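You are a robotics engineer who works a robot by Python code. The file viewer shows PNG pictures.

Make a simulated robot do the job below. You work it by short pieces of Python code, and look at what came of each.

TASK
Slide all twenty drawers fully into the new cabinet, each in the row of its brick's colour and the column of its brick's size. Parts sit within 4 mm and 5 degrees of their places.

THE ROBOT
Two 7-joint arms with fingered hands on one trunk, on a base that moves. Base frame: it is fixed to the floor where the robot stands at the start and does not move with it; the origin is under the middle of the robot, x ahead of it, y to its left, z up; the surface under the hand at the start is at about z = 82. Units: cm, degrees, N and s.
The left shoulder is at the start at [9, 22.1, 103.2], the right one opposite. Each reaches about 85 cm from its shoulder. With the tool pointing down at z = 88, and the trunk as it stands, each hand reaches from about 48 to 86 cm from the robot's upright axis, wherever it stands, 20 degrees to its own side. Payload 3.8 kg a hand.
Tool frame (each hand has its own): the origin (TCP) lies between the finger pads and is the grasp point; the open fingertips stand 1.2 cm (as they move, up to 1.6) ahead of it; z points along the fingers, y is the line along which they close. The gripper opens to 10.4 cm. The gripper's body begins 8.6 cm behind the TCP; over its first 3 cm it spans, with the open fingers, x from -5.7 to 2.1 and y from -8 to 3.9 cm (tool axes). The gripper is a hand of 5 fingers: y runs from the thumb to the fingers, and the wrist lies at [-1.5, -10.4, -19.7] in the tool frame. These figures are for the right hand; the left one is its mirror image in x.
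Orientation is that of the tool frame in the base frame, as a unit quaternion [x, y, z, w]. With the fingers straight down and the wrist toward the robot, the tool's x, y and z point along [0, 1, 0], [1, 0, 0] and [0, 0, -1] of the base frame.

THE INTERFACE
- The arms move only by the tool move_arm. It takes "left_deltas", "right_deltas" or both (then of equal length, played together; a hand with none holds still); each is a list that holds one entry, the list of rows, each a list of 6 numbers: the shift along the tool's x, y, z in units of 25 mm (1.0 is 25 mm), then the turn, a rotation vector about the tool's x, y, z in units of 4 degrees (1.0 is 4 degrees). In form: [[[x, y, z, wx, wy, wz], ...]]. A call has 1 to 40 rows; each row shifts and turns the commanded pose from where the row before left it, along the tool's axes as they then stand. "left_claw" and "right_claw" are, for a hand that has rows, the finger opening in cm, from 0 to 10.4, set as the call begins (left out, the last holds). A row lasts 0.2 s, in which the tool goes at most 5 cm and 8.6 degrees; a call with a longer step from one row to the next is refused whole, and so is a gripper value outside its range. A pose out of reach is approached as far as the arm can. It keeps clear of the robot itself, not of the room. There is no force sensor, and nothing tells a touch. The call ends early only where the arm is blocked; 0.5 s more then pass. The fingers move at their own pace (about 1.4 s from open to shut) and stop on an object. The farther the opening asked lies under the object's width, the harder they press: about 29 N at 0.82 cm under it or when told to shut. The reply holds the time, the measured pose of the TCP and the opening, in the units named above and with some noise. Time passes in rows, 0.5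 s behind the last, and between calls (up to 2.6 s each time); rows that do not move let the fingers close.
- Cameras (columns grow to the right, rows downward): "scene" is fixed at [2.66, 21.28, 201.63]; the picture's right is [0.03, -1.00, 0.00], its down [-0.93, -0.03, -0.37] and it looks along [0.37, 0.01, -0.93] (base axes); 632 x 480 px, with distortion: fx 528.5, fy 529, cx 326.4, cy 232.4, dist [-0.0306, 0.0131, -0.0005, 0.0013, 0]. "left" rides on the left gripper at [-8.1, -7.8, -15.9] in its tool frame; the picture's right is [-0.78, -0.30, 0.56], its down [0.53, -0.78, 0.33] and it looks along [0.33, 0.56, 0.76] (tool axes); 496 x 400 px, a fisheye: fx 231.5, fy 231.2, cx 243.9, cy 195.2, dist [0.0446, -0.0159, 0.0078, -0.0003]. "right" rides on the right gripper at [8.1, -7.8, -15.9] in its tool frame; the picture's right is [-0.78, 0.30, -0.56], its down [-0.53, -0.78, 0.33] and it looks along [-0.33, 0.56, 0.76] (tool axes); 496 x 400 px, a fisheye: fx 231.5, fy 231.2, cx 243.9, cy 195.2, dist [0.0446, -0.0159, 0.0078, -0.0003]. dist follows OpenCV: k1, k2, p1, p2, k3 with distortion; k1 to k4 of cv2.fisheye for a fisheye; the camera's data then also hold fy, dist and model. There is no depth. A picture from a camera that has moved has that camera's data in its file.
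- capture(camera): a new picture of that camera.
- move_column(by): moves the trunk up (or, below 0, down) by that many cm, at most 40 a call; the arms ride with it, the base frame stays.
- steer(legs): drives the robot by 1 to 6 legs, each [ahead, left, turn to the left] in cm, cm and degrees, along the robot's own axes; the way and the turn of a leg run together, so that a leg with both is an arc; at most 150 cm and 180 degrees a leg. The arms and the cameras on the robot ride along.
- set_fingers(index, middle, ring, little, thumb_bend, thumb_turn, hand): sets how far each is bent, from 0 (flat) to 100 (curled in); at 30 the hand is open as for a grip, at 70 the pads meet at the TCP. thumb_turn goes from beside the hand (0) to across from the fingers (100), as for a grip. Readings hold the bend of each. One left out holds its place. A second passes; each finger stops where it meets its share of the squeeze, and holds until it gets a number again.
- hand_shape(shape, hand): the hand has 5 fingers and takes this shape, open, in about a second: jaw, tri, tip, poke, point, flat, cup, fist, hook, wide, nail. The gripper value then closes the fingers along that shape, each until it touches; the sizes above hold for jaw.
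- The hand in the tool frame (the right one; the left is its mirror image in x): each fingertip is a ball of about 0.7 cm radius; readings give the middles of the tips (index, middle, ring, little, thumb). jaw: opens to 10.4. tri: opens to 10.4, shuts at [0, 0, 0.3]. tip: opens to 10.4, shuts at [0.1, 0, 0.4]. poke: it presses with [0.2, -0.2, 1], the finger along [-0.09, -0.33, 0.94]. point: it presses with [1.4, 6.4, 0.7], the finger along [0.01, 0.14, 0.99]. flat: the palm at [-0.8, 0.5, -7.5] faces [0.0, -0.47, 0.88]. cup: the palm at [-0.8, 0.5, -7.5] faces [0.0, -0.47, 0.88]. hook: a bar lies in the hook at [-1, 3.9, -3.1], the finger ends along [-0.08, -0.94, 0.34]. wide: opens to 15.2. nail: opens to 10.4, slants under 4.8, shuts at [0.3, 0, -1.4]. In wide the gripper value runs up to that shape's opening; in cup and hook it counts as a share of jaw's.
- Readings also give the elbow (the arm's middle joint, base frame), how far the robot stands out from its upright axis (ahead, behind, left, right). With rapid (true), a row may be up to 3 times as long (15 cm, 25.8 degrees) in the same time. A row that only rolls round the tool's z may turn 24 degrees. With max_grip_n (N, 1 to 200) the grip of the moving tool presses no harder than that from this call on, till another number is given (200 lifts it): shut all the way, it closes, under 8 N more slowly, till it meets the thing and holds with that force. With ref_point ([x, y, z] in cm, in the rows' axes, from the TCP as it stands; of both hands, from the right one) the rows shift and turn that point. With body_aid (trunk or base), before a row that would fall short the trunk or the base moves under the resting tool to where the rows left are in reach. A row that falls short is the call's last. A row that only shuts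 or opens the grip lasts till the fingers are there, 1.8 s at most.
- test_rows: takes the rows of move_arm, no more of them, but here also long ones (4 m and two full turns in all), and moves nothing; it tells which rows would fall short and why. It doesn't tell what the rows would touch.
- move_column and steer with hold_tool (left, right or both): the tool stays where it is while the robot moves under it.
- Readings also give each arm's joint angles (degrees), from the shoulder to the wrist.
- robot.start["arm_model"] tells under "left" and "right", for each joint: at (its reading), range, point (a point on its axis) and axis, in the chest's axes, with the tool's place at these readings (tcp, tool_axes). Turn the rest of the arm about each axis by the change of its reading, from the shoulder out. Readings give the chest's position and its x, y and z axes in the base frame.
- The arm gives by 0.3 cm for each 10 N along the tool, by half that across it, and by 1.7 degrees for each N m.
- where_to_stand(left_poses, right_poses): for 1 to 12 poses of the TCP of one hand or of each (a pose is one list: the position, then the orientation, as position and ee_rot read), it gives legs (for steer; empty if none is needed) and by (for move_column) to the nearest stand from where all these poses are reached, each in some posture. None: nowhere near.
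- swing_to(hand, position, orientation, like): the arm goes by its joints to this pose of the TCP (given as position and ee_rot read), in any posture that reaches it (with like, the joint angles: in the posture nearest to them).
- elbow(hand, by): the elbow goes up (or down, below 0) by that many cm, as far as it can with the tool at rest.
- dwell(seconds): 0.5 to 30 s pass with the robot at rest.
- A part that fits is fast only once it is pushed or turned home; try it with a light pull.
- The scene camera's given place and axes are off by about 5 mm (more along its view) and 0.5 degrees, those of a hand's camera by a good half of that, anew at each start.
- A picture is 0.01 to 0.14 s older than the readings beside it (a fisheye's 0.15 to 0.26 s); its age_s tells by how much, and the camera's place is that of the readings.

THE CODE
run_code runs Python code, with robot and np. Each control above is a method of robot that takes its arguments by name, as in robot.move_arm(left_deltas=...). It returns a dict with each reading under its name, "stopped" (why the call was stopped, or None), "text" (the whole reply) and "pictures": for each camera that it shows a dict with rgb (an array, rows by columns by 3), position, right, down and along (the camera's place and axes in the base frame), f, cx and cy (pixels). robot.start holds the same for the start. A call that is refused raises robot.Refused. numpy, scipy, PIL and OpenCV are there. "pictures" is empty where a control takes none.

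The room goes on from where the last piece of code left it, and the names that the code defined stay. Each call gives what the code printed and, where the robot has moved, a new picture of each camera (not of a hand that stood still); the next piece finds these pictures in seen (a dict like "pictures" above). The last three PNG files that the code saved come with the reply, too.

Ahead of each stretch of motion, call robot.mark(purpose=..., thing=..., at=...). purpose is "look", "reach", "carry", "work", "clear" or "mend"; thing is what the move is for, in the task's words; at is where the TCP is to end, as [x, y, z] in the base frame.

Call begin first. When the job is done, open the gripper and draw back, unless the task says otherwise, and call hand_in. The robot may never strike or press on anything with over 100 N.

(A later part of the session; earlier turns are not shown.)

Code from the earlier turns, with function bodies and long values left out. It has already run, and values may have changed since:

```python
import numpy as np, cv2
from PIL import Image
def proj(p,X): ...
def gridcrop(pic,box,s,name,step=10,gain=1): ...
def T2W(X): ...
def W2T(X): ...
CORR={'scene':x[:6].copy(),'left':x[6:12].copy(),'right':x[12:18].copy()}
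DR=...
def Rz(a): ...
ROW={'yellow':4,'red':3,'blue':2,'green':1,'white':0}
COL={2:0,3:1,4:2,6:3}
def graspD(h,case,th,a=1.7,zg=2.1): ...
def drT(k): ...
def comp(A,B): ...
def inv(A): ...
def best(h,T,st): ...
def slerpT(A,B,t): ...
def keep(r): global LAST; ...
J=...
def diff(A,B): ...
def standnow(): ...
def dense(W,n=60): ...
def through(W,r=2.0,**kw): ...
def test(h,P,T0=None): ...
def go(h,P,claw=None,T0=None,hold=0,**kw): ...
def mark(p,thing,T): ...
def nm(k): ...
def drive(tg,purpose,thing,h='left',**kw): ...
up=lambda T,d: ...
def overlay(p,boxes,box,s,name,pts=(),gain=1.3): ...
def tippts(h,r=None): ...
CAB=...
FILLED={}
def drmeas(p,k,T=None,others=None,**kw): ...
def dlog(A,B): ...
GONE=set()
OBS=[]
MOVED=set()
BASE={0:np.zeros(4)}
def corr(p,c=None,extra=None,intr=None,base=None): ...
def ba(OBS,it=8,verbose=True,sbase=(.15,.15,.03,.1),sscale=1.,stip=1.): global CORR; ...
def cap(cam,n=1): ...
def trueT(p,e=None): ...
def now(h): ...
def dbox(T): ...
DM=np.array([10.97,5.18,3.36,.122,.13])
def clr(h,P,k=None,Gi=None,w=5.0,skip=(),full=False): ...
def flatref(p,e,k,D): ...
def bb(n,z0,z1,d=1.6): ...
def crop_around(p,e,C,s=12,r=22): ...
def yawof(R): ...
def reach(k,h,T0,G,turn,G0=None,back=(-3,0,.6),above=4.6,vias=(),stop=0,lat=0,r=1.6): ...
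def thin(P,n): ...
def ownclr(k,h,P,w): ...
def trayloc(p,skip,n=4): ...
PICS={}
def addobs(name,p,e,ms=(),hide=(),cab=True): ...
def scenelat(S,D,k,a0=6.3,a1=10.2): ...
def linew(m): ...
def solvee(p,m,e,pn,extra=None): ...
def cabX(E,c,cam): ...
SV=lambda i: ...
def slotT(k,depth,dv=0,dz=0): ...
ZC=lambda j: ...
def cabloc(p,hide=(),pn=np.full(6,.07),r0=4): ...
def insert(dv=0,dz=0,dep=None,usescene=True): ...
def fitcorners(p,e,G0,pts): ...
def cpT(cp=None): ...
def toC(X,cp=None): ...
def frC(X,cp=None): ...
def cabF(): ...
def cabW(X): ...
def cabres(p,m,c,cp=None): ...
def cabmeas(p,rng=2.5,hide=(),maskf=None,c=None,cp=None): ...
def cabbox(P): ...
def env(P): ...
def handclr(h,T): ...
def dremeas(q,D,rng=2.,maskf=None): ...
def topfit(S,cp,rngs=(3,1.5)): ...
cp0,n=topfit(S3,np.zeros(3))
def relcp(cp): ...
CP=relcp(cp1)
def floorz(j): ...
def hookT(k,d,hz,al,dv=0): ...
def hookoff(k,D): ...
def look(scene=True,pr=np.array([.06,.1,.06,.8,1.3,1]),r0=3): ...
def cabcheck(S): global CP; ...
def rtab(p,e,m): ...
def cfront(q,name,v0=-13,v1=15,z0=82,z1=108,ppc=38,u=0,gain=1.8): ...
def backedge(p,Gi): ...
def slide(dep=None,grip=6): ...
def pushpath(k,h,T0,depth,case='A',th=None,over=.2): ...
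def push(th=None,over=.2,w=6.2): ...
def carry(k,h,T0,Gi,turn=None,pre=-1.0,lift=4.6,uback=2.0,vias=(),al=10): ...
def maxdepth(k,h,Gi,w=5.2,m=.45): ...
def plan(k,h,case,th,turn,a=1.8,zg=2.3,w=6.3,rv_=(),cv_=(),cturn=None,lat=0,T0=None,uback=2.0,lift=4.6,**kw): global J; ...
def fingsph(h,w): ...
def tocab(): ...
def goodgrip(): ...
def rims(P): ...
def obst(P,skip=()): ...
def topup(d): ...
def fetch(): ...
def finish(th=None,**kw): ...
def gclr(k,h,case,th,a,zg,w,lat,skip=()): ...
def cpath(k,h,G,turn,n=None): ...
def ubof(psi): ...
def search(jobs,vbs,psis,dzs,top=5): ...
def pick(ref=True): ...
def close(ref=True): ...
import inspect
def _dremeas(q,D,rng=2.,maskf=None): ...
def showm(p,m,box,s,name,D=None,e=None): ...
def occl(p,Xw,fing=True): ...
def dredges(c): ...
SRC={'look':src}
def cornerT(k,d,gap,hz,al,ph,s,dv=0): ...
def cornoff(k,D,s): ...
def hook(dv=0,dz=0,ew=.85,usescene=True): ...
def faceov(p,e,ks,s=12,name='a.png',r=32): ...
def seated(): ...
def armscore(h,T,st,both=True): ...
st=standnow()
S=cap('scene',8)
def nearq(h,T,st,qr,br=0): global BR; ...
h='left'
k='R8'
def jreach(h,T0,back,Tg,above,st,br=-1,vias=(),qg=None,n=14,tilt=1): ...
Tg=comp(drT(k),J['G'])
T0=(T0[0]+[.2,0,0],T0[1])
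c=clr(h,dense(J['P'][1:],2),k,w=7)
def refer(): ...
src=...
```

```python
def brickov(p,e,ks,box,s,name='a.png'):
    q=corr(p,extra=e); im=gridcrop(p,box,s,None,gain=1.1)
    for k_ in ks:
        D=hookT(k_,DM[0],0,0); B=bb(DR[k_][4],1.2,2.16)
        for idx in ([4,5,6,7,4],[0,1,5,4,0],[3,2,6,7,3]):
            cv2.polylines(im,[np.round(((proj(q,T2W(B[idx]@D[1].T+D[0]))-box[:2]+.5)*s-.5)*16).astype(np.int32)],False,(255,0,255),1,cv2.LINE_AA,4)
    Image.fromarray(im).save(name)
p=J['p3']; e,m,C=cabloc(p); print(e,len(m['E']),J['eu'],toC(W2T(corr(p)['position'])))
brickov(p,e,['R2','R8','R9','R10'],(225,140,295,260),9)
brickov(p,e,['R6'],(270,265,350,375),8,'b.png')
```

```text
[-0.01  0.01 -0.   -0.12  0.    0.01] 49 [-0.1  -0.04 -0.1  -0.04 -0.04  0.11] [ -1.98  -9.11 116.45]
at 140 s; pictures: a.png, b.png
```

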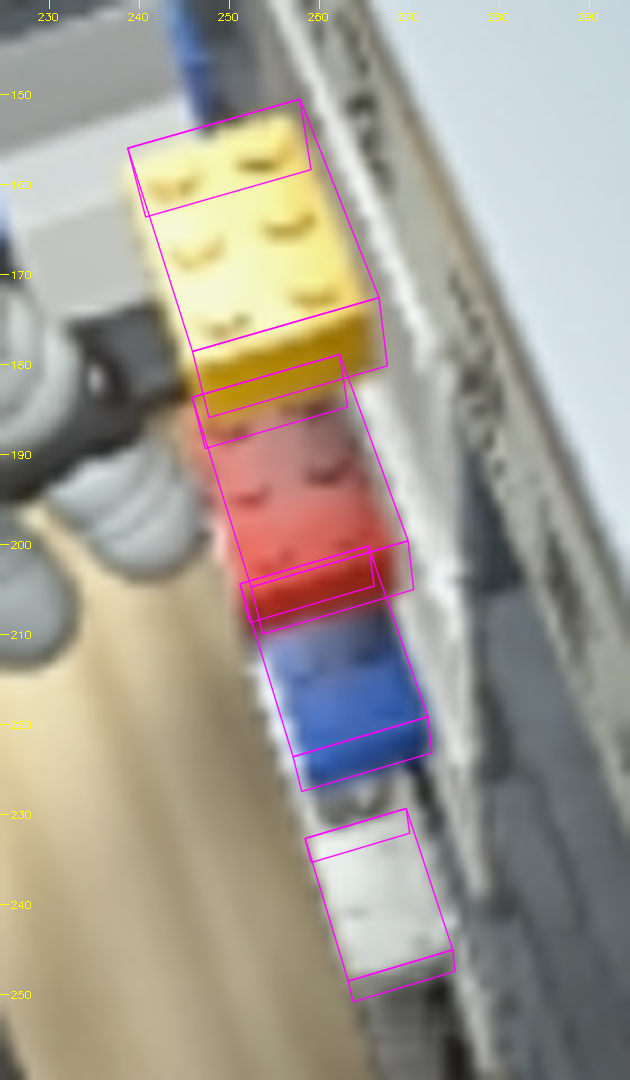

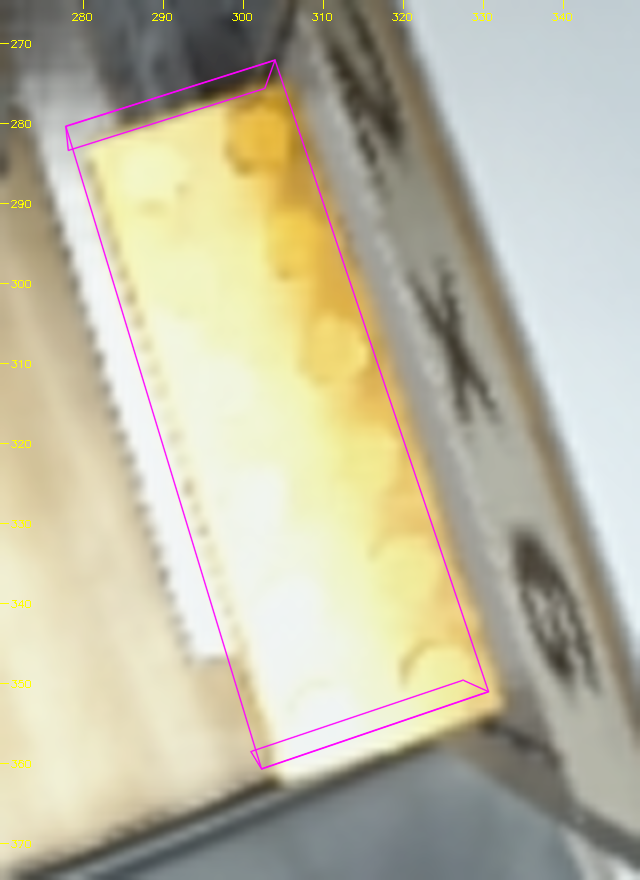

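```python
def seated():
    k,h=J['k'],J['h']; p=cap(h,5); S=cap('scene',5); cabcheck(S); J['p3']=p; D=hookT(k,DM[0],0,0); B=bb(DR[k][4],1.2,2.16)@D[1].T+D[0]
    try: e,m,C=cabloc(p); e=e if len(m['E'])>40 else J['eu']
    except Exception: e=J['eu']
    J['e3']=e; T=trueT(p,e); print('tip vs front',(T[0]+T[1]@p['tips'][0 if J['case']=='A' else 1]-D[0])@D[1])
    c=proj(corr(p,extra=e),T2W(B.mean(0)))[0].astype(int); box=(max(c[0]-40,0),max(c[1]-45,0),c[0]+40,c[1]+45)
    brickov(p,e,[o for o in MOVED if (COL[DR[o][4]],ROW[DR[o][3]]) in FILLED],box,7,'d.png'); a=np.array(Image.open('d.png')); Image.fromarray(np.hstack([a,crop_around(S,None,B,15,21)])).save('d.png')
def finish(th=None,over=None,**kw):
    if hook(**kw) and slide(): push(th=th,over=over or (.45 if J['case']=='A' else .2))
    else: print('NOT ENTERED AS EXPECTED')
print(MOVED,FILLED)
mark('work',nm(k),(now(h)[0]+[.3,0,0],now(h)[1])); topup(.3)
```

```text
{'R8', 'R2', 'R1', 'R9', 'R6', 'R10'} {(1, 4): 3, (0, 0): 2, (1, 0): 3, (1, 2): 3, (3, 4): 6, (1, 3): 3}
left t=140.6 rows=1 err [-0.19 -0.03 -0.03 -0.   -0.12  0.19] w 6.36 q [ 21  19  16  90 -15 -79  77]
cabinet [-0.    0.   -0.02] 64
tip vs front [-2.25  0.21  1.67]
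at 141 s; pictures: scene, d.png
```

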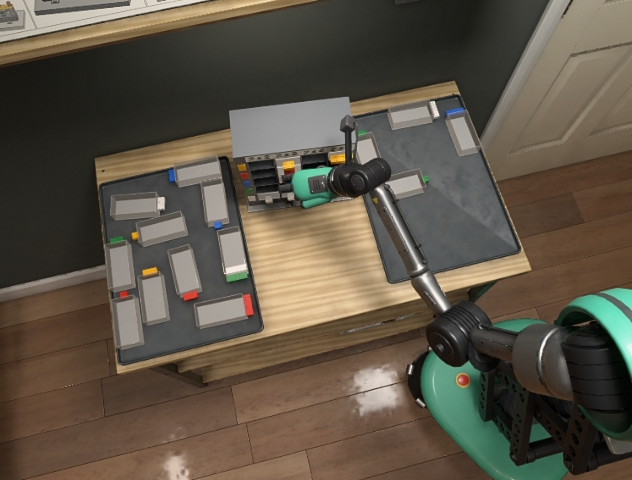

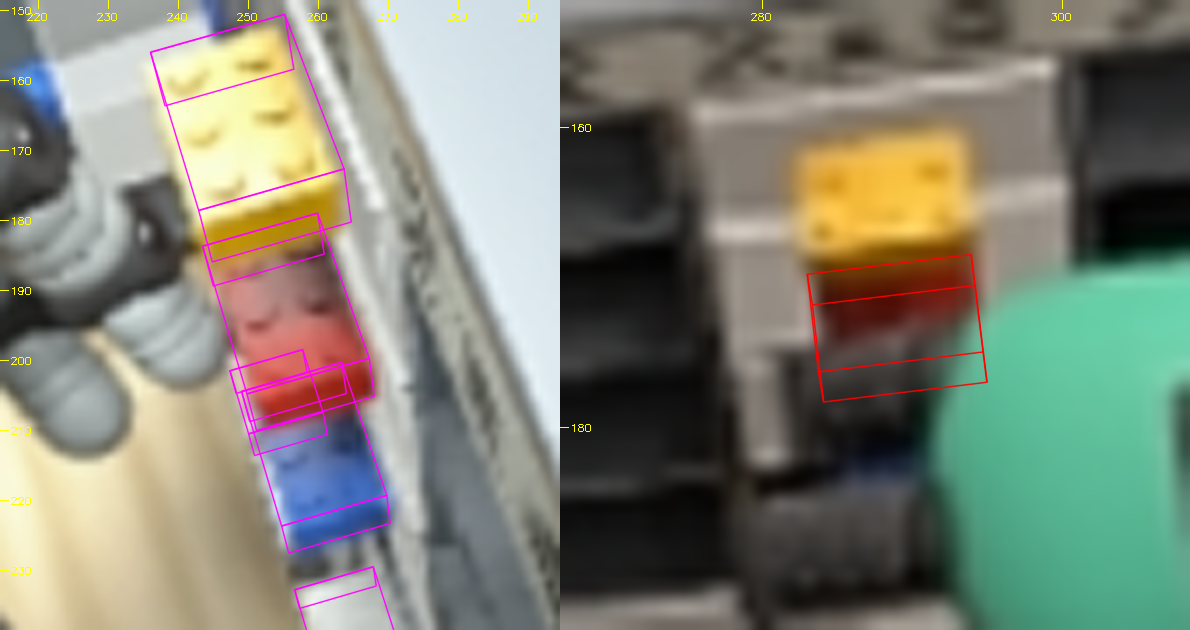

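```python
import time; t0=time.time(); BR=0
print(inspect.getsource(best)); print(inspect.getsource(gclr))
for k_,case,ths in (('R7','A',(0,10,20,25)),('R7','B',(10,25,38)),('R5','B',(20,30,38)),('R5','A',(10,25)),('R3','B',(25,38)),('R3','A',(10,25)),('R4','A',(0,15)),('R4','B',(10,38))):
    for th in ths:
        o=[]
        for a in (2,3,4):
            for zg in (2.3,2.8):
                G=graspD('left',case,th,a,zg); T=comp(drT(k_),G); o.append('%d/%.1f:%.1f'%(a,zg,clr('left',[T,up(T,1),up(T,2.5),up(T,5)],k_,w=6.)[:2].min()))
        print(k_,case,th,' '.join(o),'depth',round(maxdepth(k_,'left',inv(graspD('left',case,th,3,2.6))),1))
print(time.time()-t0)
```

```text
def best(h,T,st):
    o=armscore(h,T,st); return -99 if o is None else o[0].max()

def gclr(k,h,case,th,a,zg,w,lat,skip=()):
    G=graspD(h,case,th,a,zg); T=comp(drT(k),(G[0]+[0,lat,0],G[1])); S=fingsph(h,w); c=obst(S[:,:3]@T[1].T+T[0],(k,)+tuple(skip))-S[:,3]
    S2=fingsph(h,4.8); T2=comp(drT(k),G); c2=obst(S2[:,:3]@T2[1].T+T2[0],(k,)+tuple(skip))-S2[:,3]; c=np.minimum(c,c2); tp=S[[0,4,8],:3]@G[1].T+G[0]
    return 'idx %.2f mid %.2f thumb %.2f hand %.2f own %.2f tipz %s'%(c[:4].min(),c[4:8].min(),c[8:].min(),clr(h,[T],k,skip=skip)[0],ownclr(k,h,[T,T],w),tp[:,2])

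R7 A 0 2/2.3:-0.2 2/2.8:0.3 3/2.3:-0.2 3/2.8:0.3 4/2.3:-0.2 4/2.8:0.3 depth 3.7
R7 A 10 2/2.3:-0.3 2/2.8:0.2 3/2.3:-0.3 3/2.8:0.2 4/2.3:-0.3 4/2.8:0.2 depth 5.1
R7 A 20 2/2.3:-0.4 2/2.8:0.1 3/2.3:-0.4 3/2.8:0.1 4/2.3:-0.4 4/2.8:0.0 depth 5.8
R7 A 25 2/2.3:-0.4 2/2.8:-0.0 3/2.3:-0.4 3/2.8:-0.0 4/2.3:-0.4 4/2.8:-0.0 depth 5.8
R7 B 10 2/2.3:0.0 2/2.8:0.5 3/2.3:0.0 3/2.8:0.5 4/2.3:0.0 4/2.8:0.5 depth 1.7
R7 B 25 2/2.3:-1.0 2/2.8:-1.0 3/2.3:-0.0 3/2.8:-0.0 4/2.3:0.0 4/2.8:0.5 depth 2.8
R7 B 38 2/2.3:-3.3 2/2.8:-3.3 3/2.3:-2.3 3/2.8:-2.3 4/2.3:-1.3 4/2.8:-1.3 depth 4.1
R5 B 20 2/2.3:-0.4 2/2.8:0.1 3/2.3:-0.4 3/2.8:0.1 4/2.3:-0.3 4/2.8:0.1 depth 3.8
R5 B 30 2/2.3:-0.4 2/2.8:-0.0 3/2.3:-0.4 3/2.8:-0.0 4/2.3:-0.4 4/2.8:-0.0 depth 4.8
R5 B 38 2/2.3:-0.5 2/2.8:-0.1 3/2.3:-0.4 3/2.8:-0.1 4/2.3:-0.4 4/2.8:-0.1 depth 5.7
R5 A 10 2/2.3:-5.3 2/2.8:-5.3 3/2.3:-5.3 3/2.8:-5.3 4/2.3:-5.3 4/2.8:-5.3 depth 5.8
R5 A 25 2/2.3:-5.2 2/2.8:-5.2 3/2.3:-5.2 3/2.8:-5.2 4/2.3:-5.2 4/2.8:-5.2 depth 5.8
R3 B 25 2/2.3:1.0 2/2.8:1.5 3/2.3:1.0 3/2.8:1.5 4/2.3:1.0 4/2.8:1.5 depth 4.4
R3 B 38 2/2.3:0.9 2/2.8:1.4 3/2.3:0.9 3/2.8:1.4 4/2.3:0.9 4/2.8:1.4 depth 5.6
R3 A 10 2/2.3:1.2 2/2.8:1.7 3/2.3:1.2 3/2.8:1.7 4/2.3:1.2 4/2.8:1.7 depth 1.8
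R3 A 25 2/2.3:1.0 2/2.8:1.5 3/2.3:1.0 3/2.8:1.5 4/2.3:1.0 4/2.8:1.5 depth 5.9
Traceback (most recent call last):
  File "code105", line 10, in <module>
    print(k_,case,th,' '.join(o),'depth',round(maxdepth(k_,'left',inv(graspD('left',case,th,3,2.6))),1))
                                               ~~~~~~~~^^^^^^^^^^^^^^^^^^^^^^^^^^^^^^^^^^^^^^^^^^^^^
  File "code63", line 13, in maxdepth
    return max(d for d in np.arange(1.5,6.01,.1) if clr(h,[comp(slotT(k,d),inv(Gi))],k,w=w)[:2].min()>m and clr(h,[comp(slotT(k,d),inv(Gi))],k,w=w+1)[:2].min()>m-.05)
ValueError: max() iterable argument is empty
at 141 s; pictures: none, as the robot has not moved
```

```python
t0=time.time(); BR=0
jobs=[('R5','left','B',15,2,90),('R7','left','A',10,2,-180),('R3','left','B',30,2.2,90),('R3','left','A',20,2,90),('R3','left','A',20,2,-270)]
STS,M=search(jobs,[-65,-58,-52,-45,-38],[15,0,-15,-30,-45],[0,8,16,24],top=7); print(time.time()-t0)
for idx in ([0,1],[0,2],[0,1,2]):
    m=M[:,idx].min(1); print(idx,[(STS[j][1:],round(m[j])) for j in np.argsort(-m)[:6]])
```

```text
R5 left B 15 90 -52/-30/24:30 -58/-15/16:28 -45/-30/24:27 -52/-15/16:26 -38/-45/24:25 -58/0/16:25 -45/-45/24:24
R7 left A 10 -180 -58/-45/8:18 -58/-45/0:17 -58/-30/0:15 -65/-45/0:14 -65/-15/0:13 -58/-30/8:13 -52/-45/0:12
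R3 left B 30 90 -38/0/24:26 -38/-15/24:22 -38/15/8:20 -38/-30/24:19 -45/0/16:17 -38/-45/24:17 -38/15/0:15
R3 left A 20 90 -58/-45/16:28 -52/-45/16:27 -65/-30/16:24 -58/-45/8:23 -65/-30/8:23 -45/-45/16:23 -58/-30/8:22
R3 left A 20 -270 -38/-45/8:18 -45/-45/16:17 -52/-45/16:15 -45/-45/8:15 -45/-45/24:13 -52/-30/8:13 -45/-30/8:13
5.021770477294922
[0, 1] [((-58, -30, 8), 13), ((-52, -45, 8), 9), ((-58, -15, 0), 9), ((-58, -15, 8), 8), ((-58, -30, 0), 8), ((-58, -45, 8), 7)]
[0, 2] [((-38, -45, 24), 18), ((-45, -15, 16), 11), ((-45, -30, 16), 9), ((-38, -30, 16), 6), ((-45, 0, 8), 6), ((-38, -45, 16), 5)]
[0, 1, 2] [((-45, -30, 8), 0), ((-45, -15, 8), 0), ((-45, -30, 0), -3), ((-38, -45, 16), -4), ((-52, 0, 0), -4), ((-38, -45, 8), -4)]
at 141 s; pictures: none, as the robot has not moved
```

```python
t0=time.time(); DR['V4']=[7.,-30.,-90.,'green',3]; GONE.add('V4')
jobs=[('R5','left','B',15,2,90),('R7','left','A',10,2,-180),('R3','left','A',20,2,90),('V4','left','A',25,1.8,-90)]
vbs,psis,dzs=[-62,-58,-55,-52,-48],[-25,-32,-38,-45,-52],[4,8,12,16,20,24]
STS,M=search(jobs,vbs,psis,dzs,top=5); print(time.time()-t0)
M4=M.reshape(len(vbs),len(psis),len(dzs),-1); B_=M4.max(2)
for i,vb in enumerate(vbs): print(vb,' | '.join('%d: '%ps+' '.join('%d@%d'%(B_[i,j,n],dzs[M4[i,j,:,n].argmax()]) for n in range(4)) for j,ps in enumerate(psis)))
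m=M.min(1); print([(STS[j][1:],M[j].round()) for j in np.argsort(-m)[:5]])
```

```text
R5 left B 15 90 -48/-32/24:33 -55/-25/20:33 -52/-25/24:30 -55/-32/20:29 -52/-25/20:29
R7 left A 10 -180 -55/-52/4:20 -58/-52/4:19 -58/-52/8:19 -58/-45/4:18 -58/-45/8:18
R3 left A 20 90 -58/-45/12:29 -55/-45/12:29 -58/-52/16:29 -58/-38/12:29 -55/-45/16:29
V4 left A 25 -90 -62/-25/20:42 -62/-25/24:41 -62/-32/16:41 -62/-25/16:41 -62/-32/20:40
10.357882976531982
-62 -25: 15@12 15@4 23@12 42@20 | -32: 10@8 15@4 28@12 41@16 | -38: -99@4 16@4 28@12 40@16 | -45: -99@4 16@4 28@16 39@16 | -52: -99@4 17@4 20@16 36@20
-58 -25: 26@16 11@8 19@16 39@24 | -32: 19@16 14@4 25@12 36@20 | -38: 19@16 17@4 29@12 35@16 | -45: 11@12 18@4 29@12 36@24 | -52: -99@4 19@4 29@16 34@12
-55 -25: 33@20 6@8 16@16 36@24 | -32: 29@20 10@12 23@12 34@20 | -38: 25@20 11@12 27@12 32@16 | -45: 20@20 15@4 29@12 34@24 | -52: 12@16 20@4 28@16 37@24
-52 -25: 30@24 2@8 14@16 34@24 | -32: 29@20 5@12 19@16 32@24 | -38: 26@24 7@12 25@12 30@24 | -45: 22@24 10@4 28@12 32@24 | -52: 19@20 14@4 28@16 34@24
-48 -25: 27@20 0@4 11@20 29@24 | -32: 33@24 0@12 17@20 30@24 | -38: 27@24 1@12 21@16 27@24 | -45: 23@24 6@16 25@16 29@24 | -52: 20@16 8@16 27@16 32@24
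[((-55, -45, 12), array([14., 15., 30., 33.])), ((-62, -25, 8), array([13., 13., 21., 36.])), ((-58, -38, 8), array([12., 16., 23., 34.])), ((-58, -32, 8), array([12., 14., 22., 31.])), ((-58, -38, 12), array([18., 12., 29., 35.]))]
at 141 s; pictures: none, as the robot has not moved
```

```python
h='left'; del DR['V4']; GONE.discard('V4')
T0=now(h); T0=(T0[0]+[.3,0,0],T0[1]); T1=(np.array([-9.,-17,99.5]),Rz(18)@T0[1]); P=through([T0,(T0[0]+[-4.5,.3,.3],T0[1]),T1],r=2.5)
print(clr(h,dense(P[1:],2),'R8',w=6.3),test(h,P,T0)); tg=(ubof(-43),-56,-43)
st=standnow()
for t in np.linspace(0,1,5):
    s_=tuple(np.array(st[:3])*(1-t)+np.array(tg)*t)+(24,); BR=-1; print(round(best(h,T1,s_)),end=' ')
print([round(best(h,T1,tg+(dz,))) for dz in (18,12)]); BR=0
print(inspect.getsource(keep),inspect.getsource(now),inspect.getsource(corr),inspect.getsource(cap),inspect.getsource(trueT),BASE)
```

```text
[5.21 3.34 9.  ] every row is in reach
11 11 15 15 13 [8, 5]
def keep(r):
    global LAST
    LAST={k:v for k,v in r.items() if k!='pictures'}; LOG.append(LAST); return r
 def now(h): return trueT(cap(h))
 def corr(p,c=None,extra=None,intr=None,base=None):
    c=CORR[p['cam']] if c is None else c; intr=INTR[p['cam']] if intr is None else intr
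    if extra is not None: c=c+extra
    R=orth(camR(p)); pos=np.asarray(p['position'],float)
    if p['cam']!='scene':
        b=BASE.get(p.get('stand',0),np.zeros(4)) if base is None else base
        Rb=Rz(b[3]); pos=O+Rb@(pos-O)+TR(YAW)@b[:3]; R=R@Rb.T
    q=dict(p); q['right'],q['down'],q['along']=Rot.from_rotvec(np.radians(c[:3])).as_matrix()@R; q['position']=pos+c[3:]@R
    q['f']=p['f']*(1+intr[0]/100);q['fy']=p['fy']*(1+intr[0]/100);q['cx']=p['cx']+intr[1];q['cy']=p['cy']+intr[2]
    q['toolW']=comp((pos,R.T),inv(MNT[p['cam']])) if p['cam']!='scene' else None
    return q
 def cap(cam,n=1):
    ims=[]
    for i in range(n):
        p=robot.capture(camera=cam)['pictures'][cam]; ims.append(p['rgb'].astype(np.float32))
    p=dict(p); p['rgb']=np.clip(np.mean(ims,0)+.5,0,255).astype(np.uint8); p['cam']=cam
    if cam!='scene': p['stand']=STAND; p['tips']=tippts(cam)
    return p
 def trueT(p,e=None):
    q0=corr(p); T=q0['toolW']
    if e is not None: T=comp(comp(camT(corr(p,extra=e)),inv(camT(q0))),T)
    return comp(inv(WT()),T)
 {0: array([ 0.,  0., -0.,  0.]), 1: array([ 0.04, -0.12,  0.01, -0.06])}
at 141 s; pictures: scene
```

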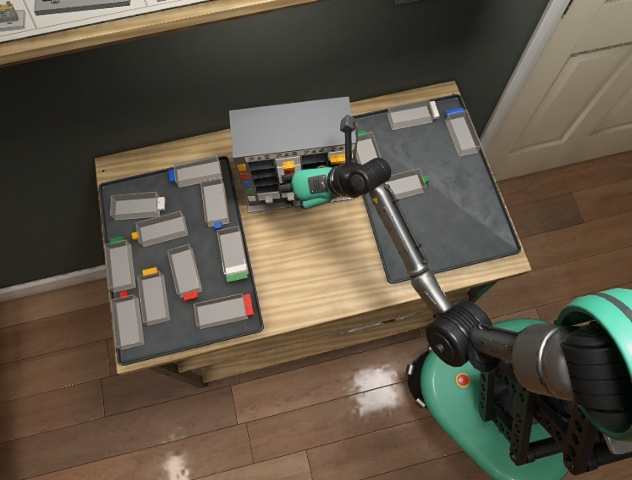

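```python
BR=-1; out=[]
Tg=comp(drT('R3'),graspD(h,'A',20,2,2.4)); print(Tg[0])
for u_ in (-12,-8):
  for v_ in (-18,-12,-6):
    for z_ in (93,96):
      for a_ in (0,15,30):
        T=(np.array([u_,v_,z_],float),Rz(a_)@T0[1]); s_=[best(h,T,tuple(np.array(st[:3])*(1-t)+np.array(tg)*t)+(24,)) for t in (0,.5,1)]+[best(h,T,tg+(12,))]
        out.append((round(min(s_)),u_,v_,z_,a_,np.round(s_),clr(h,[T],w=6.3)[:2].min().round(1)))
BR=0
for o in sorted(out,key=lambda o:-o[0])[:12]: print(o)
```

```text
[ -0.03 -27.32  84.74]
(22, -8, -6, 93, 0, array([36., 29., 32., 22.]), np.float64(8.4))
(22, -8, -6, 93, 15, array([29., 30., 33., 22.]), np.float64(6.6))
(22, -8, -6, 93, 30, array([22., 25., 34., 25.]), np.float64(4.9))
(21, -8, -6, 96, 0, array([33., 26., 28., 21.]), np.float64(8.4))
(21, -8, -6, 96, 15, array([26., 28., 30., 21.]), np.float64(7.6))
(21, -8, -6, 96, 30, array([21., 24., 34., 25.]), np.float64(6.3))
(19, -12, -6, 93, 30, array([21., 23., 30., 19.]), np.float64(8.1))
(18, -12, -6, 96, 30, array([19., 21., 27., 18.]), np.float64(9.8))
(17, -12, -6, 93, 0, array([28., 23., 26., 17.]), np.float64(9.2))
(16, -12, -6, 93, 15, array([29., 25., 27., 16.]), np.float64(9.2))
(16, -12, -6, 96, 0, array([25., 20., 23., 16.]), np.float64(12.0))
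(16, -8, -12, 93, 30, array([16., 21., 28., 18.]), np.float64(7.4))
at 141 s; pictures: none, as the robot has not moved
```

```python
T1=(np.array([-8.,-6,94.5]),Rz(15)@T0[1]); P=through([T0,(T0[0]+[-4.5,.3,0],T0[1]),T1],r=2.5); c=clr(h,dense(P[1:],2),'R8',w=6.3); tx=test(h,P,T0); print(c,tx); assert c.min()>1 and tx.startswith('every')
mark('clear',nm('R8'),T1); go(h,P,T0=T0)
r=drive(tg,'reach',nm('R3'),hold_tool='left'); STAND=2; BASE[2]=BASE[1].copy()
r=keep(robot.move_column(by=-12,hold_tool='left')); print(r['stopped'],standnow(),now(h)[0],r['left_joint angles'],now('right')[0])
```

```text
[4.79 2.93 9.  ] every row is in reach
left t=142.2 rows=6 err [ 0.11 -0.15 -0.03  0.06  0.03 -0.12] w 6.37 q [  7  13  11 104 -26 -90  96]
[-2.97, -5.42, -42.61] None t 148.8 [-58.83 -55.88 -44.39  24.5 ]
None (np.float64(-58.828597262109746), np.float64(-55.881395440792794), np.float64(-44.38660587027048), 12.5) [-6.9  -7.05 94.48] [-23.8, 17.6, 82.5, 121.4, 3.5, -99.1, 85.0] [ -62.09 -115.57   87.99]
at 151 s; pictures: scene, right, left
```

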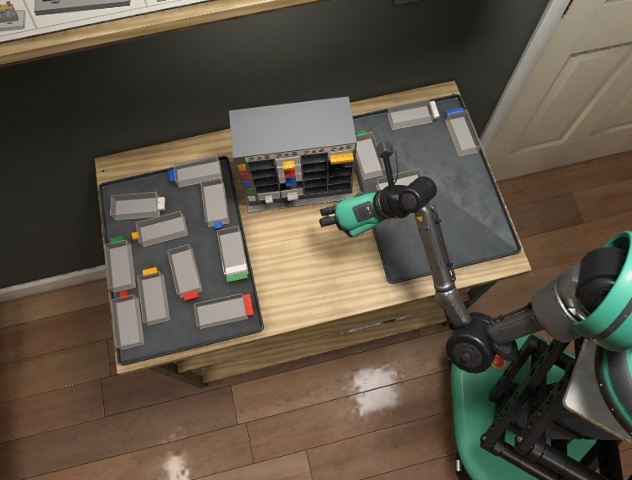

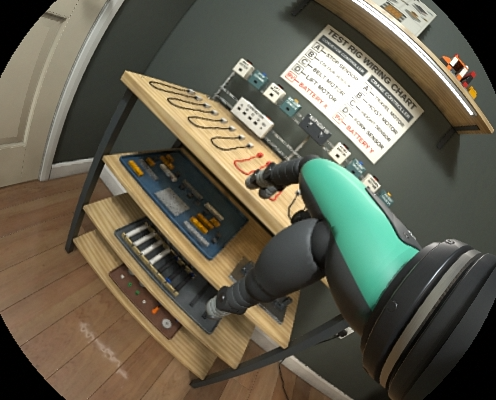

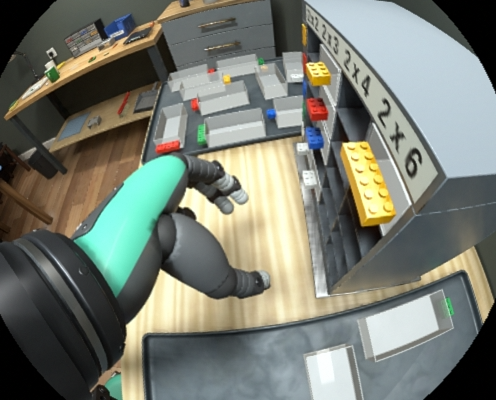

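```python
print([o['name'] for o in OBS])
p=cap(h,6); PICS['st2']=p; e,m,C=cabloc(p,pn=np.array([.15,.15,.15,.4,.4,.4]),r0=5); print(e,len(m['E']),np.std(cabres(corr(p,extra=e),m,CAB)))
print(diff(trueT(p),trueT(p,e)))
overlay(p,[dbox(drT(o)) for o in DR if o not in GONE]+[bb(DR[o][4],1.2,2.16)@hookT(o,DM[0],0,0)[1].T+hookT(o,DM[0],0,0)[0] for o in GONE],(130,30,496,400),3,'a.png')
```

```text
['S3', 'S0', 'L0', 'L2', 'L3', 'L5', 'R0', 'R2', 'L7', 'L8', 'L9', 'L13', 'R1ref', 'R1pre']
[-0.01 -0.23 -0.17  0.03 -0.12  0.07] 140 0.3548715302640037
[ 0.11  0.13 -0.01 -0.04 -0.09 -0.27]
at 151 s; pictures: a.png
```

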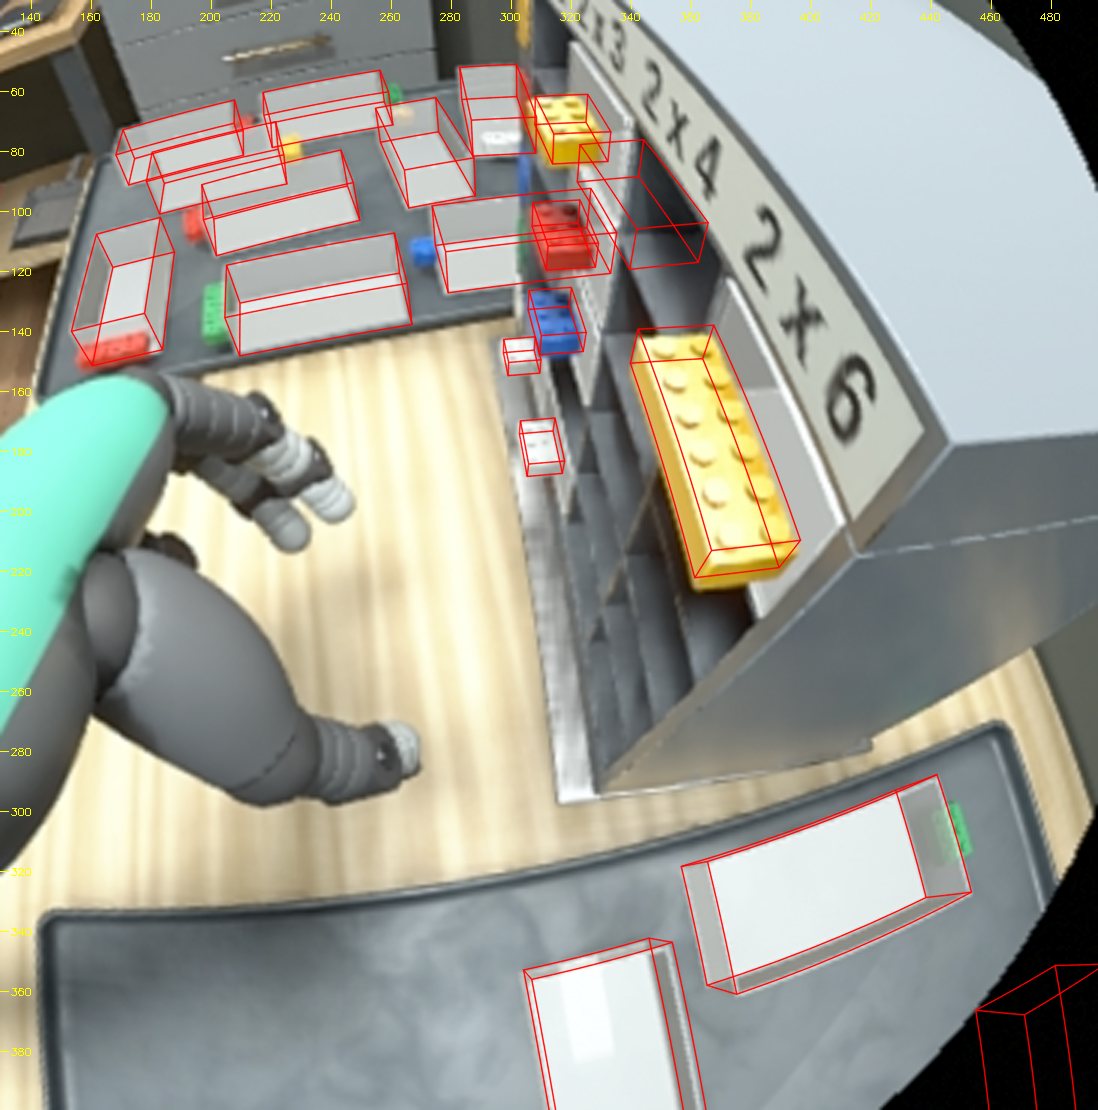

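```python
q=corr(p,extra=e); ms=[m_ for m_ in (drmeas(q,o,sig=.75) for o in ('R4','L1','L2','L3','L7')) if m_]; print([(m_['k'],dlog(drT(m_['k']),m_['T']).round(2)) for m_ in ms])
OBS.append(dict(name='st2',p=p,dr=ms,cab=m,e=np.zeros(6))); ba(OBS,verbose=False); print(OBS[-1]['e'],CORR['left'],CAB['dv'],CAB['du'],CAB['dz'])
for th in (15,22):
    plan('R3','left','A',th,75,a=2,zg=2.35,w=7,back=(0,0,0),rv_=[(-5,-20,95)],cv_=[(-9,-20,92)],cturn=90)
```

```text
[('R4', array([-0.12,  0.1 , -0.1 ,  0.9 ,  0.67, -0.23])), ('L1', array([ 0.36,  0.01, -0.22,  0.83, -0.53, -0.29])), ('L2', array([ 0.09,  0.2 , -0.05, -1.05,  0.21,  0.54])), ('L3', array([ 0.17,  0.51, -0.29,  0.14,  0.12,  0.37])), ('L7', array([ 0.04,  0.14,  0.03, -0.16,  0.03, -0.68]))]
cost 862.6 scale 0.0 z0 82.354 base {1: array([ 0.02, -0.15,  0.01, -0.04]), 2: array([ 0.12, -0.07, -0.  , -0.12])}
[ 0.01 -0.01 -0.03  0.01  0.01 -0.  ] [-0.13 -0.18 -0.04  0.25  0.18 -0.17] -0.3560617042857249 -0.023056389389375324 85.00290959965173
R3 green 2x2 drawer rows 16 16 depth 6.0 | reach clr [4.33 1.2  9.  ] own 0.83 carry clr [2.5  5.23 0.85] end [4.33 1.2  9.  ] push [0.52 1.53 9.  ]
every row is in reach
R3 green 2x2 drawer rows 15 16 depth 6.0 | reach clr [3.78 1.11 9.  ] own 0.83 carry clr [4.35 5.14 0.85] end [3.78 1.11 9.  ] push [1.2  1.52 9.  ]
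every row is in reach
at 151 s; pictures: scene
```

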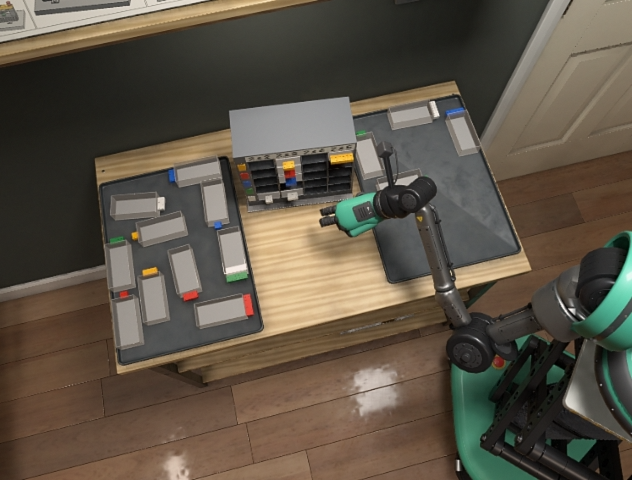

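```python
fetch()
```

```text
left t=155.0 rows=15 err [ 0.16 -0.02 -0.08 -0.11  0.08 -0.1 ] w 7.12 q [  69   11   88   72 -101 -106  145]
tips [ 2.87  4.04  2.29  1.26  3.98  1.61  2.06 -4.33  1.98]
width 4.7 [[-0.89, 2.82, 0.39], [0.86, 2.81, 0.45]] [0.11, -3.34, 0.32]
e [0. 0. 0. 0. 0. 0.] [] moved [ 0.16 -0.33  0.   -0.    0.    0.81] vs plan [ 0.18 -0.16  0.08 -0.08 -0.14  0.95] {0: -0.25, 1: 0.88, 7: 1.02, 8: 0.32, 10: 0.34, 11: 0.47} tips y [ 3.02  3.04 -3.12]
[4.62 4.87 0.85] every row is in reach
left t=160.5 rows=17 err [-0.15 -0.18  0.25  0.12  0.09  0.09] w 4.44 q [ 32  39 118  92 -14 -69  10]
cabinet [ 0.02  0.   -0.21] 76
e [-0.03 -0.   -0.02 -0.13 -0.    0.16] n 95 rms 0.4 slip [ 0.02 -0.07 -0.05  0.15  0.58 -1.09] {0: (12, 0.15), 1: (16, 0.03), 7: (9, -0.04), 8: (12, -0.28), 10: (11, 0.03), 11: (8, 0.08)}
corner: vision [-1.03  0.06  0.28  0.46  9.36  7.  ] kinem [-0.91 -0.06  0.41  0.43  9.37  7.02] scene [-0.01, -0.02, 24.0]
at 161 s; pictures: scene, left, a.png
```

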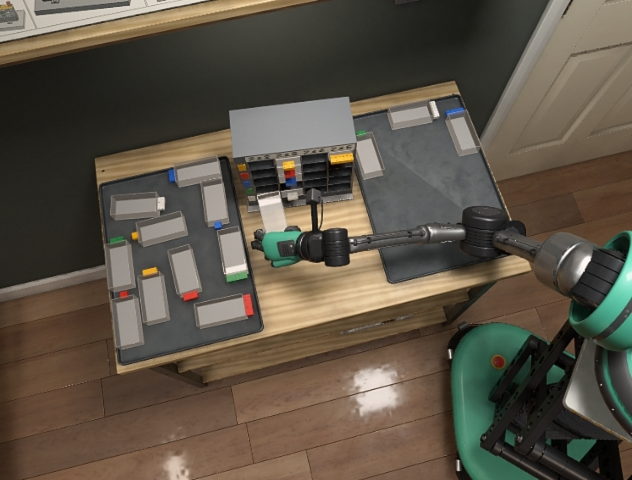

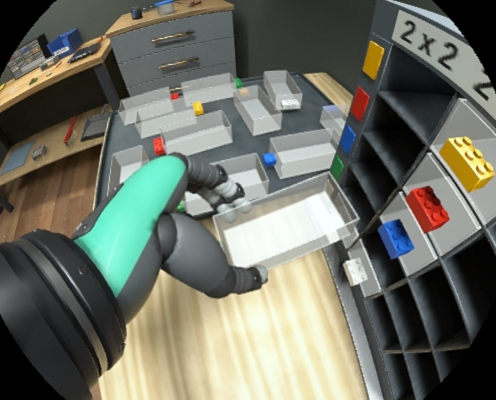

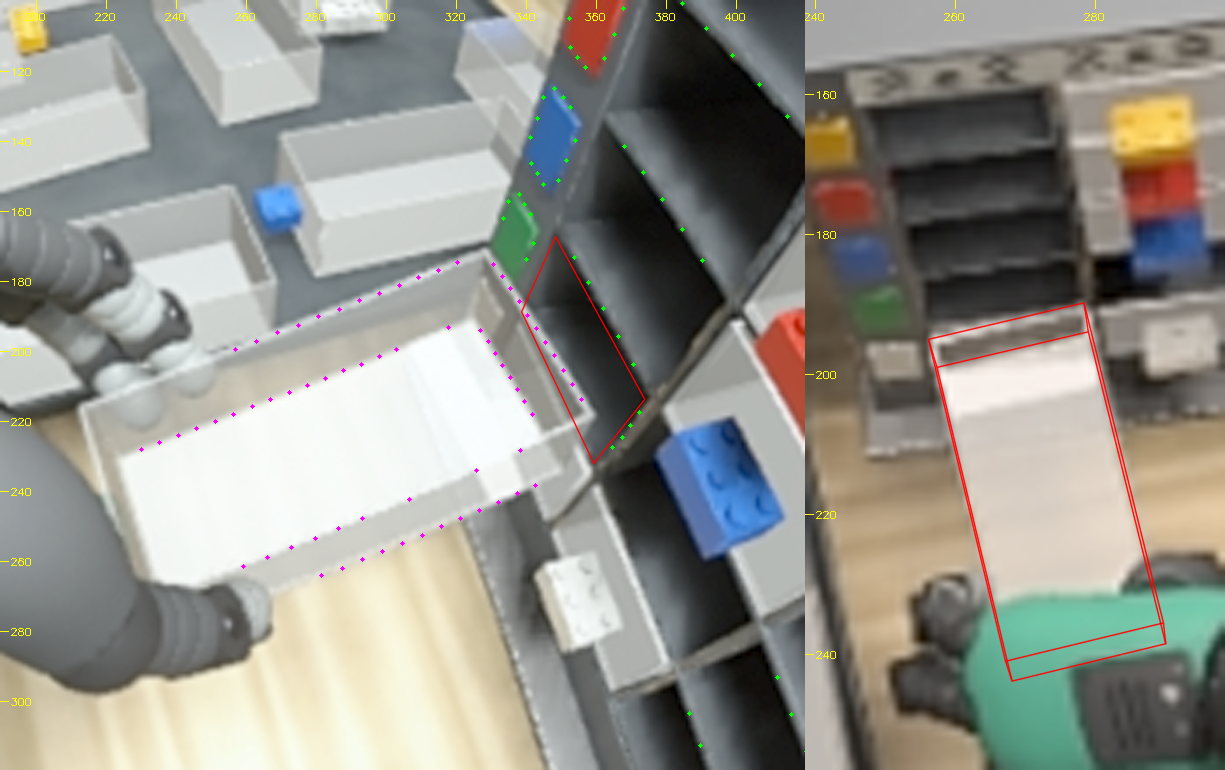

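```python
def cabraw(S):
    T=comp(cpT(),cpT(cp0)); c,n=topfit(S,np.array([T[0][0],T[0][1],yawof(T[1])])); return relcp(c),n
c_old,_=cabraw(S); c_new,_=cabraw(J['S']); print(c_old-CP,c_new-CP); CPO=c_old-CP; assert np.abs(c_new-c_old).max()<.08
def cabcheck(S):
    global CP
    c,n=cabraw(S); c=c-CPO; d=c-CP
    if n>40 and (np.abs(d[:2]).max()>.09 or abs(d[2])>.25): print('CABINET MOVED',d,n); CP=c
    else: print('cabinet',d,n)
finish(th=32)
```

```text
[ 0.02  0.   -0.21] [ 0.02  0.   -0.21]
dv -0.0 [5.26 5.56 9.  ]
left t=163.1 rows=8 err [ 0.16  0.12 -0.    0.07  0.1  -0.11] w 4.47 q [ 28  45 114  81 -20 -72  10]
far edge (0.05, 52.8) (0.09, 56.8) slip [-0.    0.01 -0.01 -0.09  0.07  0.79] {0: (11, 0.01), 1: (17, -0.0), 7: (8, -0.01), 8: (12, -0.04)}
at entry [ 1.42  0.32 -0.13 -0.02  0.22  0.95]
cabinet [-0. -0. -0.] 76
left t=164.5 rows=5 err [ 0.21 -0.12  0.13 -0.03 -0.17  0.29] w 4.56 q [ 29  47 108  74 -23 -69  16]
cabinet [-0.02  0.    0.01] 72
depth 6.13
[2.24 1.25 9.  ] 0.32 every row is in reach
left t=168.6 rows=11 err [-0.14 -0.15  0.02 -0.02  0.19 -0.16] w 6.39 q [ 36  38 109  88 -17 -68  12]
cabinet [-0. -0. -0.] 76
tip vs front [-2.24 -0.17  1.48]
at 169 s; pictures: scene, left, b.png, c.png, d.png
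```

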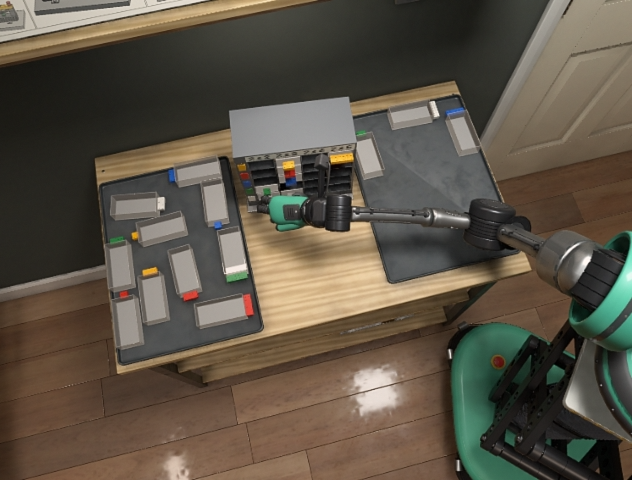

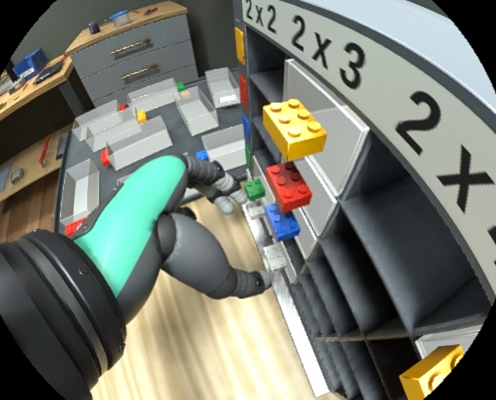

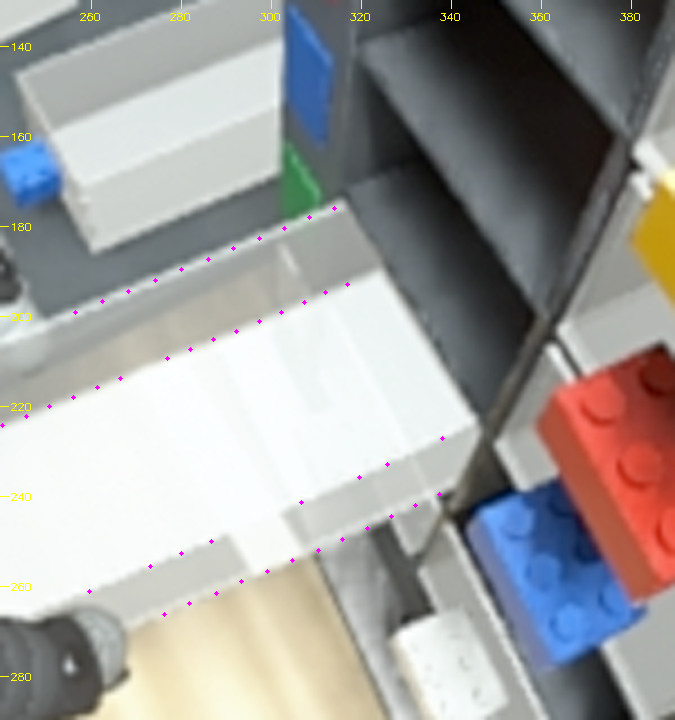

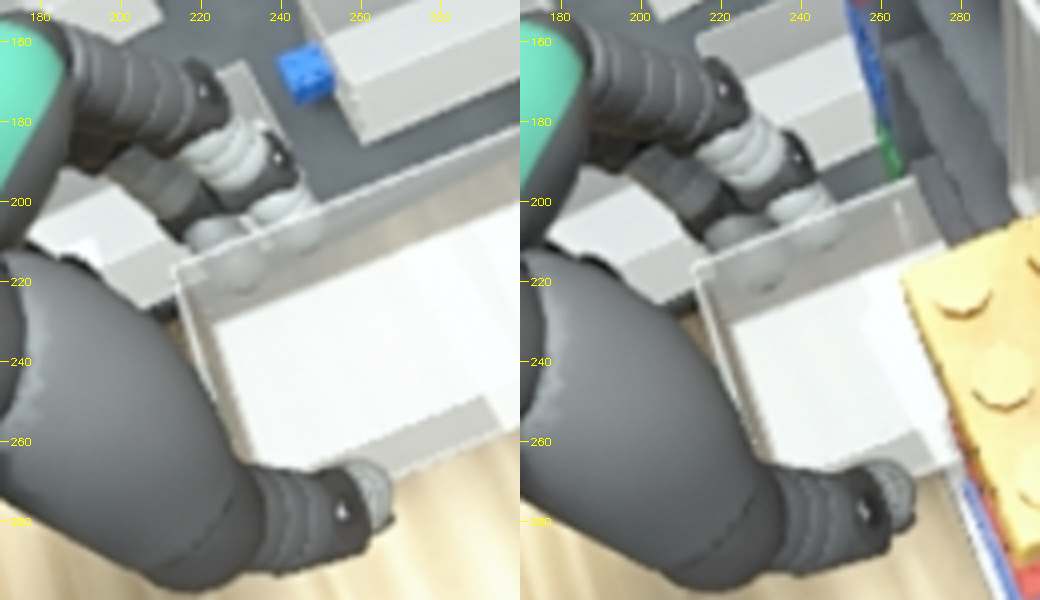

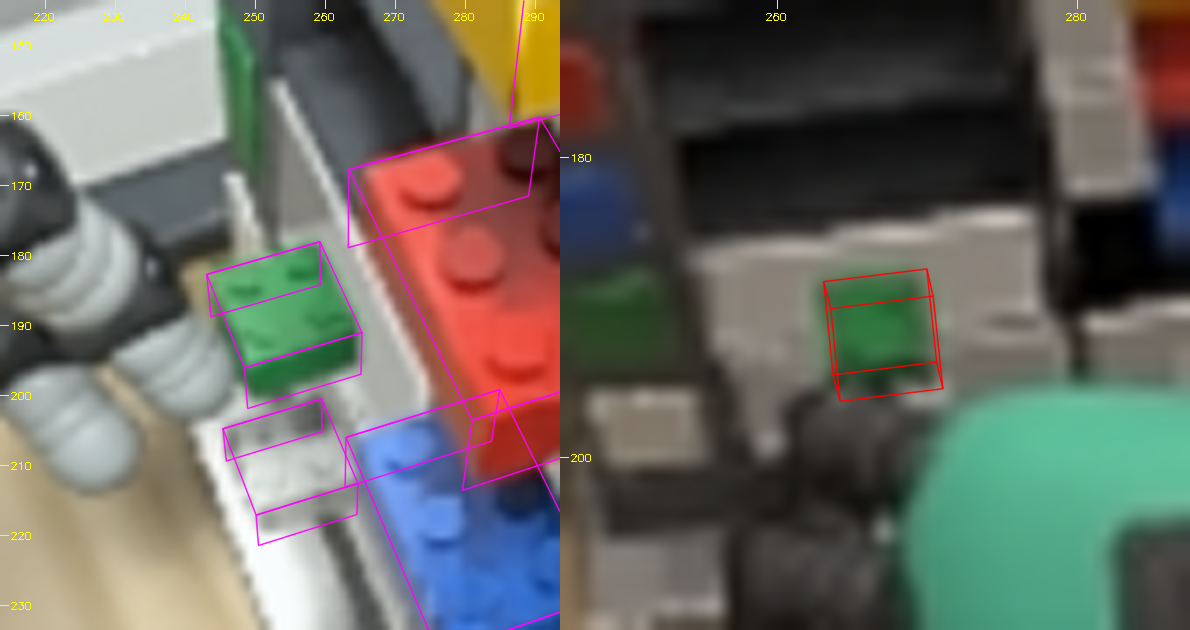

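```python
T0=now(h); T0=(T0[0]+[.25,0,0],T0[1])
for th,a in ((10,2),(5,2.5),(15,2)):
    plan('R7','left','A',th,-180,a=a,zg=2.9,w=6.6,back=(-4,0,.5),rv_=[(-8,-20,96)],cv_=[(-3,-38,92),(-10,-22,93)],cturn=-180,T0=T0)
    print(gclr('R7',h,'A',th,a,2.9,6.6,0))
```

```text
R7 blue 2x6 drawer rows 29 26 depth 6.0 | reach clr [2.76 0.39 9.  ] own 0.63 carry clr [5.37 4.2  0.79] end [3.68 0.39 9.  ] push [0.61 1.45 9.  ]
every row is in reach
idx 0.56 mid 0.26 thumb 1.84 hand 3.68 own 0.63 tipz [2.67 2.38 2.62]
R7 blue 2x6 drawer rows 29 26 depth 5.0 | reach clr [2.68 0.45 9.  ] own 0.63 carry clr [6.57 4.39 0.79] end [3.94 0.45 9.  ] push [0.19 1.47 9.  ]
every row is in reach
idx 0.48 mid 0.33 thumb 2.05 hand 3.94 own 0.63 tipz [2.6  2.45 2.62]
R7 blue 2x6 drawer rows 29 26 depth 6.0 | reach clr [2.15 0.33 9.  ] own 0.63 carry clr [3.72 4.21 0.79] end [3.4  0.33 9.  ] push [1.04 1.44 9.  ]
left hand would fall short: row 18 (row 18: the arm is stretched; short by 1.3 cm and 0.0 degrees; another posture of the arm reaches the last pose; with body_aid the robot looks for a place from which the rows are in reach)
idx 0.64 mid 0.20 thumb 1.78 hand 3.40 own 0.63 tipz [2.75 2.31 2.63]
at 169 s; pictures: scene
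```

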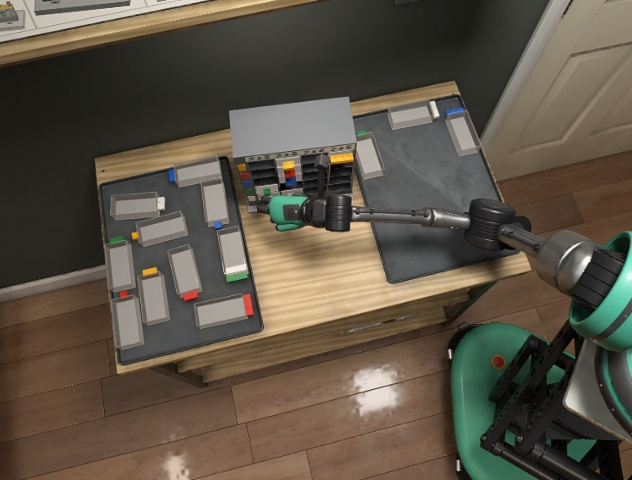

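```python
def hover():
    k,h=J['k'],J['h']; mark('reach',nm(k),comp(drT(k),J['G'])); r=go(h,J['P'],claw=J['w'],T0=J['T0']); assert not r['stopped']
    p=cap(h,5); J['pre']=p; e,ms=trayloc(p,k); Gi,b=flatref(p,np.zeros(6),k,drT(k)); T=trueT(p); D=comp(T,Gi); J['Dh']=D; J['Th']=T
    print('own drawer vs map',dlog(drT(k),D),b,'others e',e); print('tips',((p['tips'][[0,1,4]]@T[1].T+T[0]-D[0])@D[1]).ravel())
    box=(170,130,420,340) if h=='left' else (70,130,320,340); overlay(p,[dbox(D)],box,4,'a.png')
def descend(lat=0,dz=0,w=.7,ref=True):
    k,h,G=J['k'],J['h'],J['G']; D=slerpT(drT(k),J['Dh'],w); Tg=comp(D,(G[0]+[0,lat,dz],G[1])); T=J['Th']; d=Tg[0]-T[0]
    P=[(T[0]+d*[.8,.8,.3],slerpT(T,Tg,.7)[1]),(T[0]+d*[1,1,.72],Tg[1]),Tg]; r=go(h,P,T0=T); assert not r['stopped']
    T=now(h); print('tips',((tippts(h)[[0,1,4]]@T[1].T+T[0]-D[0])@D[1]).ravel()); assert np.abs(diff(Tg,T)[:3]).max()<.35
    close(ref)
plan('R7','left','A',10,-180,a=2.2,zg=2.9,w=6.6,back=(-4,0,.5),rv_=[(-8,-20,96)],cv_=[(-3,-38,92),(-10,-22,93)],cturn=-180,T0=T0,stop=2.0,above=4.2)
hover()
```

```text
R7 blue 2x6 drawer rows 28 26 depth 6.0 | reach clr [2.75 2.31 9.  ] own 0.95 carry clr [5.57 4.31 0.79] end [5.3  2.31 9.  ] push [0.61 1.45 9.  ]
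every row is in reach
left t=174.7 rows=28 err [-0.05  0.04  0.04 -0.36 -0.23  0.21] w 6.68 q [ 45  57   2  38  78 -99 -80]
own drawer vs map [0.01 0.12 0.   0.   0.   0.08] {0: 0.02, 1: 0.82, 7: 0.86, 8: -0.12, 10: 0.03, 11: 0.59, 12: 0.07, 13: 0.87} others e [0. 0. 0. 0. 0. 0.]
tips [ 3.15  3.82  4.77  1.42  3.9   4.45  2.32 -4.16  4.67]
at 175 s; pictures: scene, left, a.png
```

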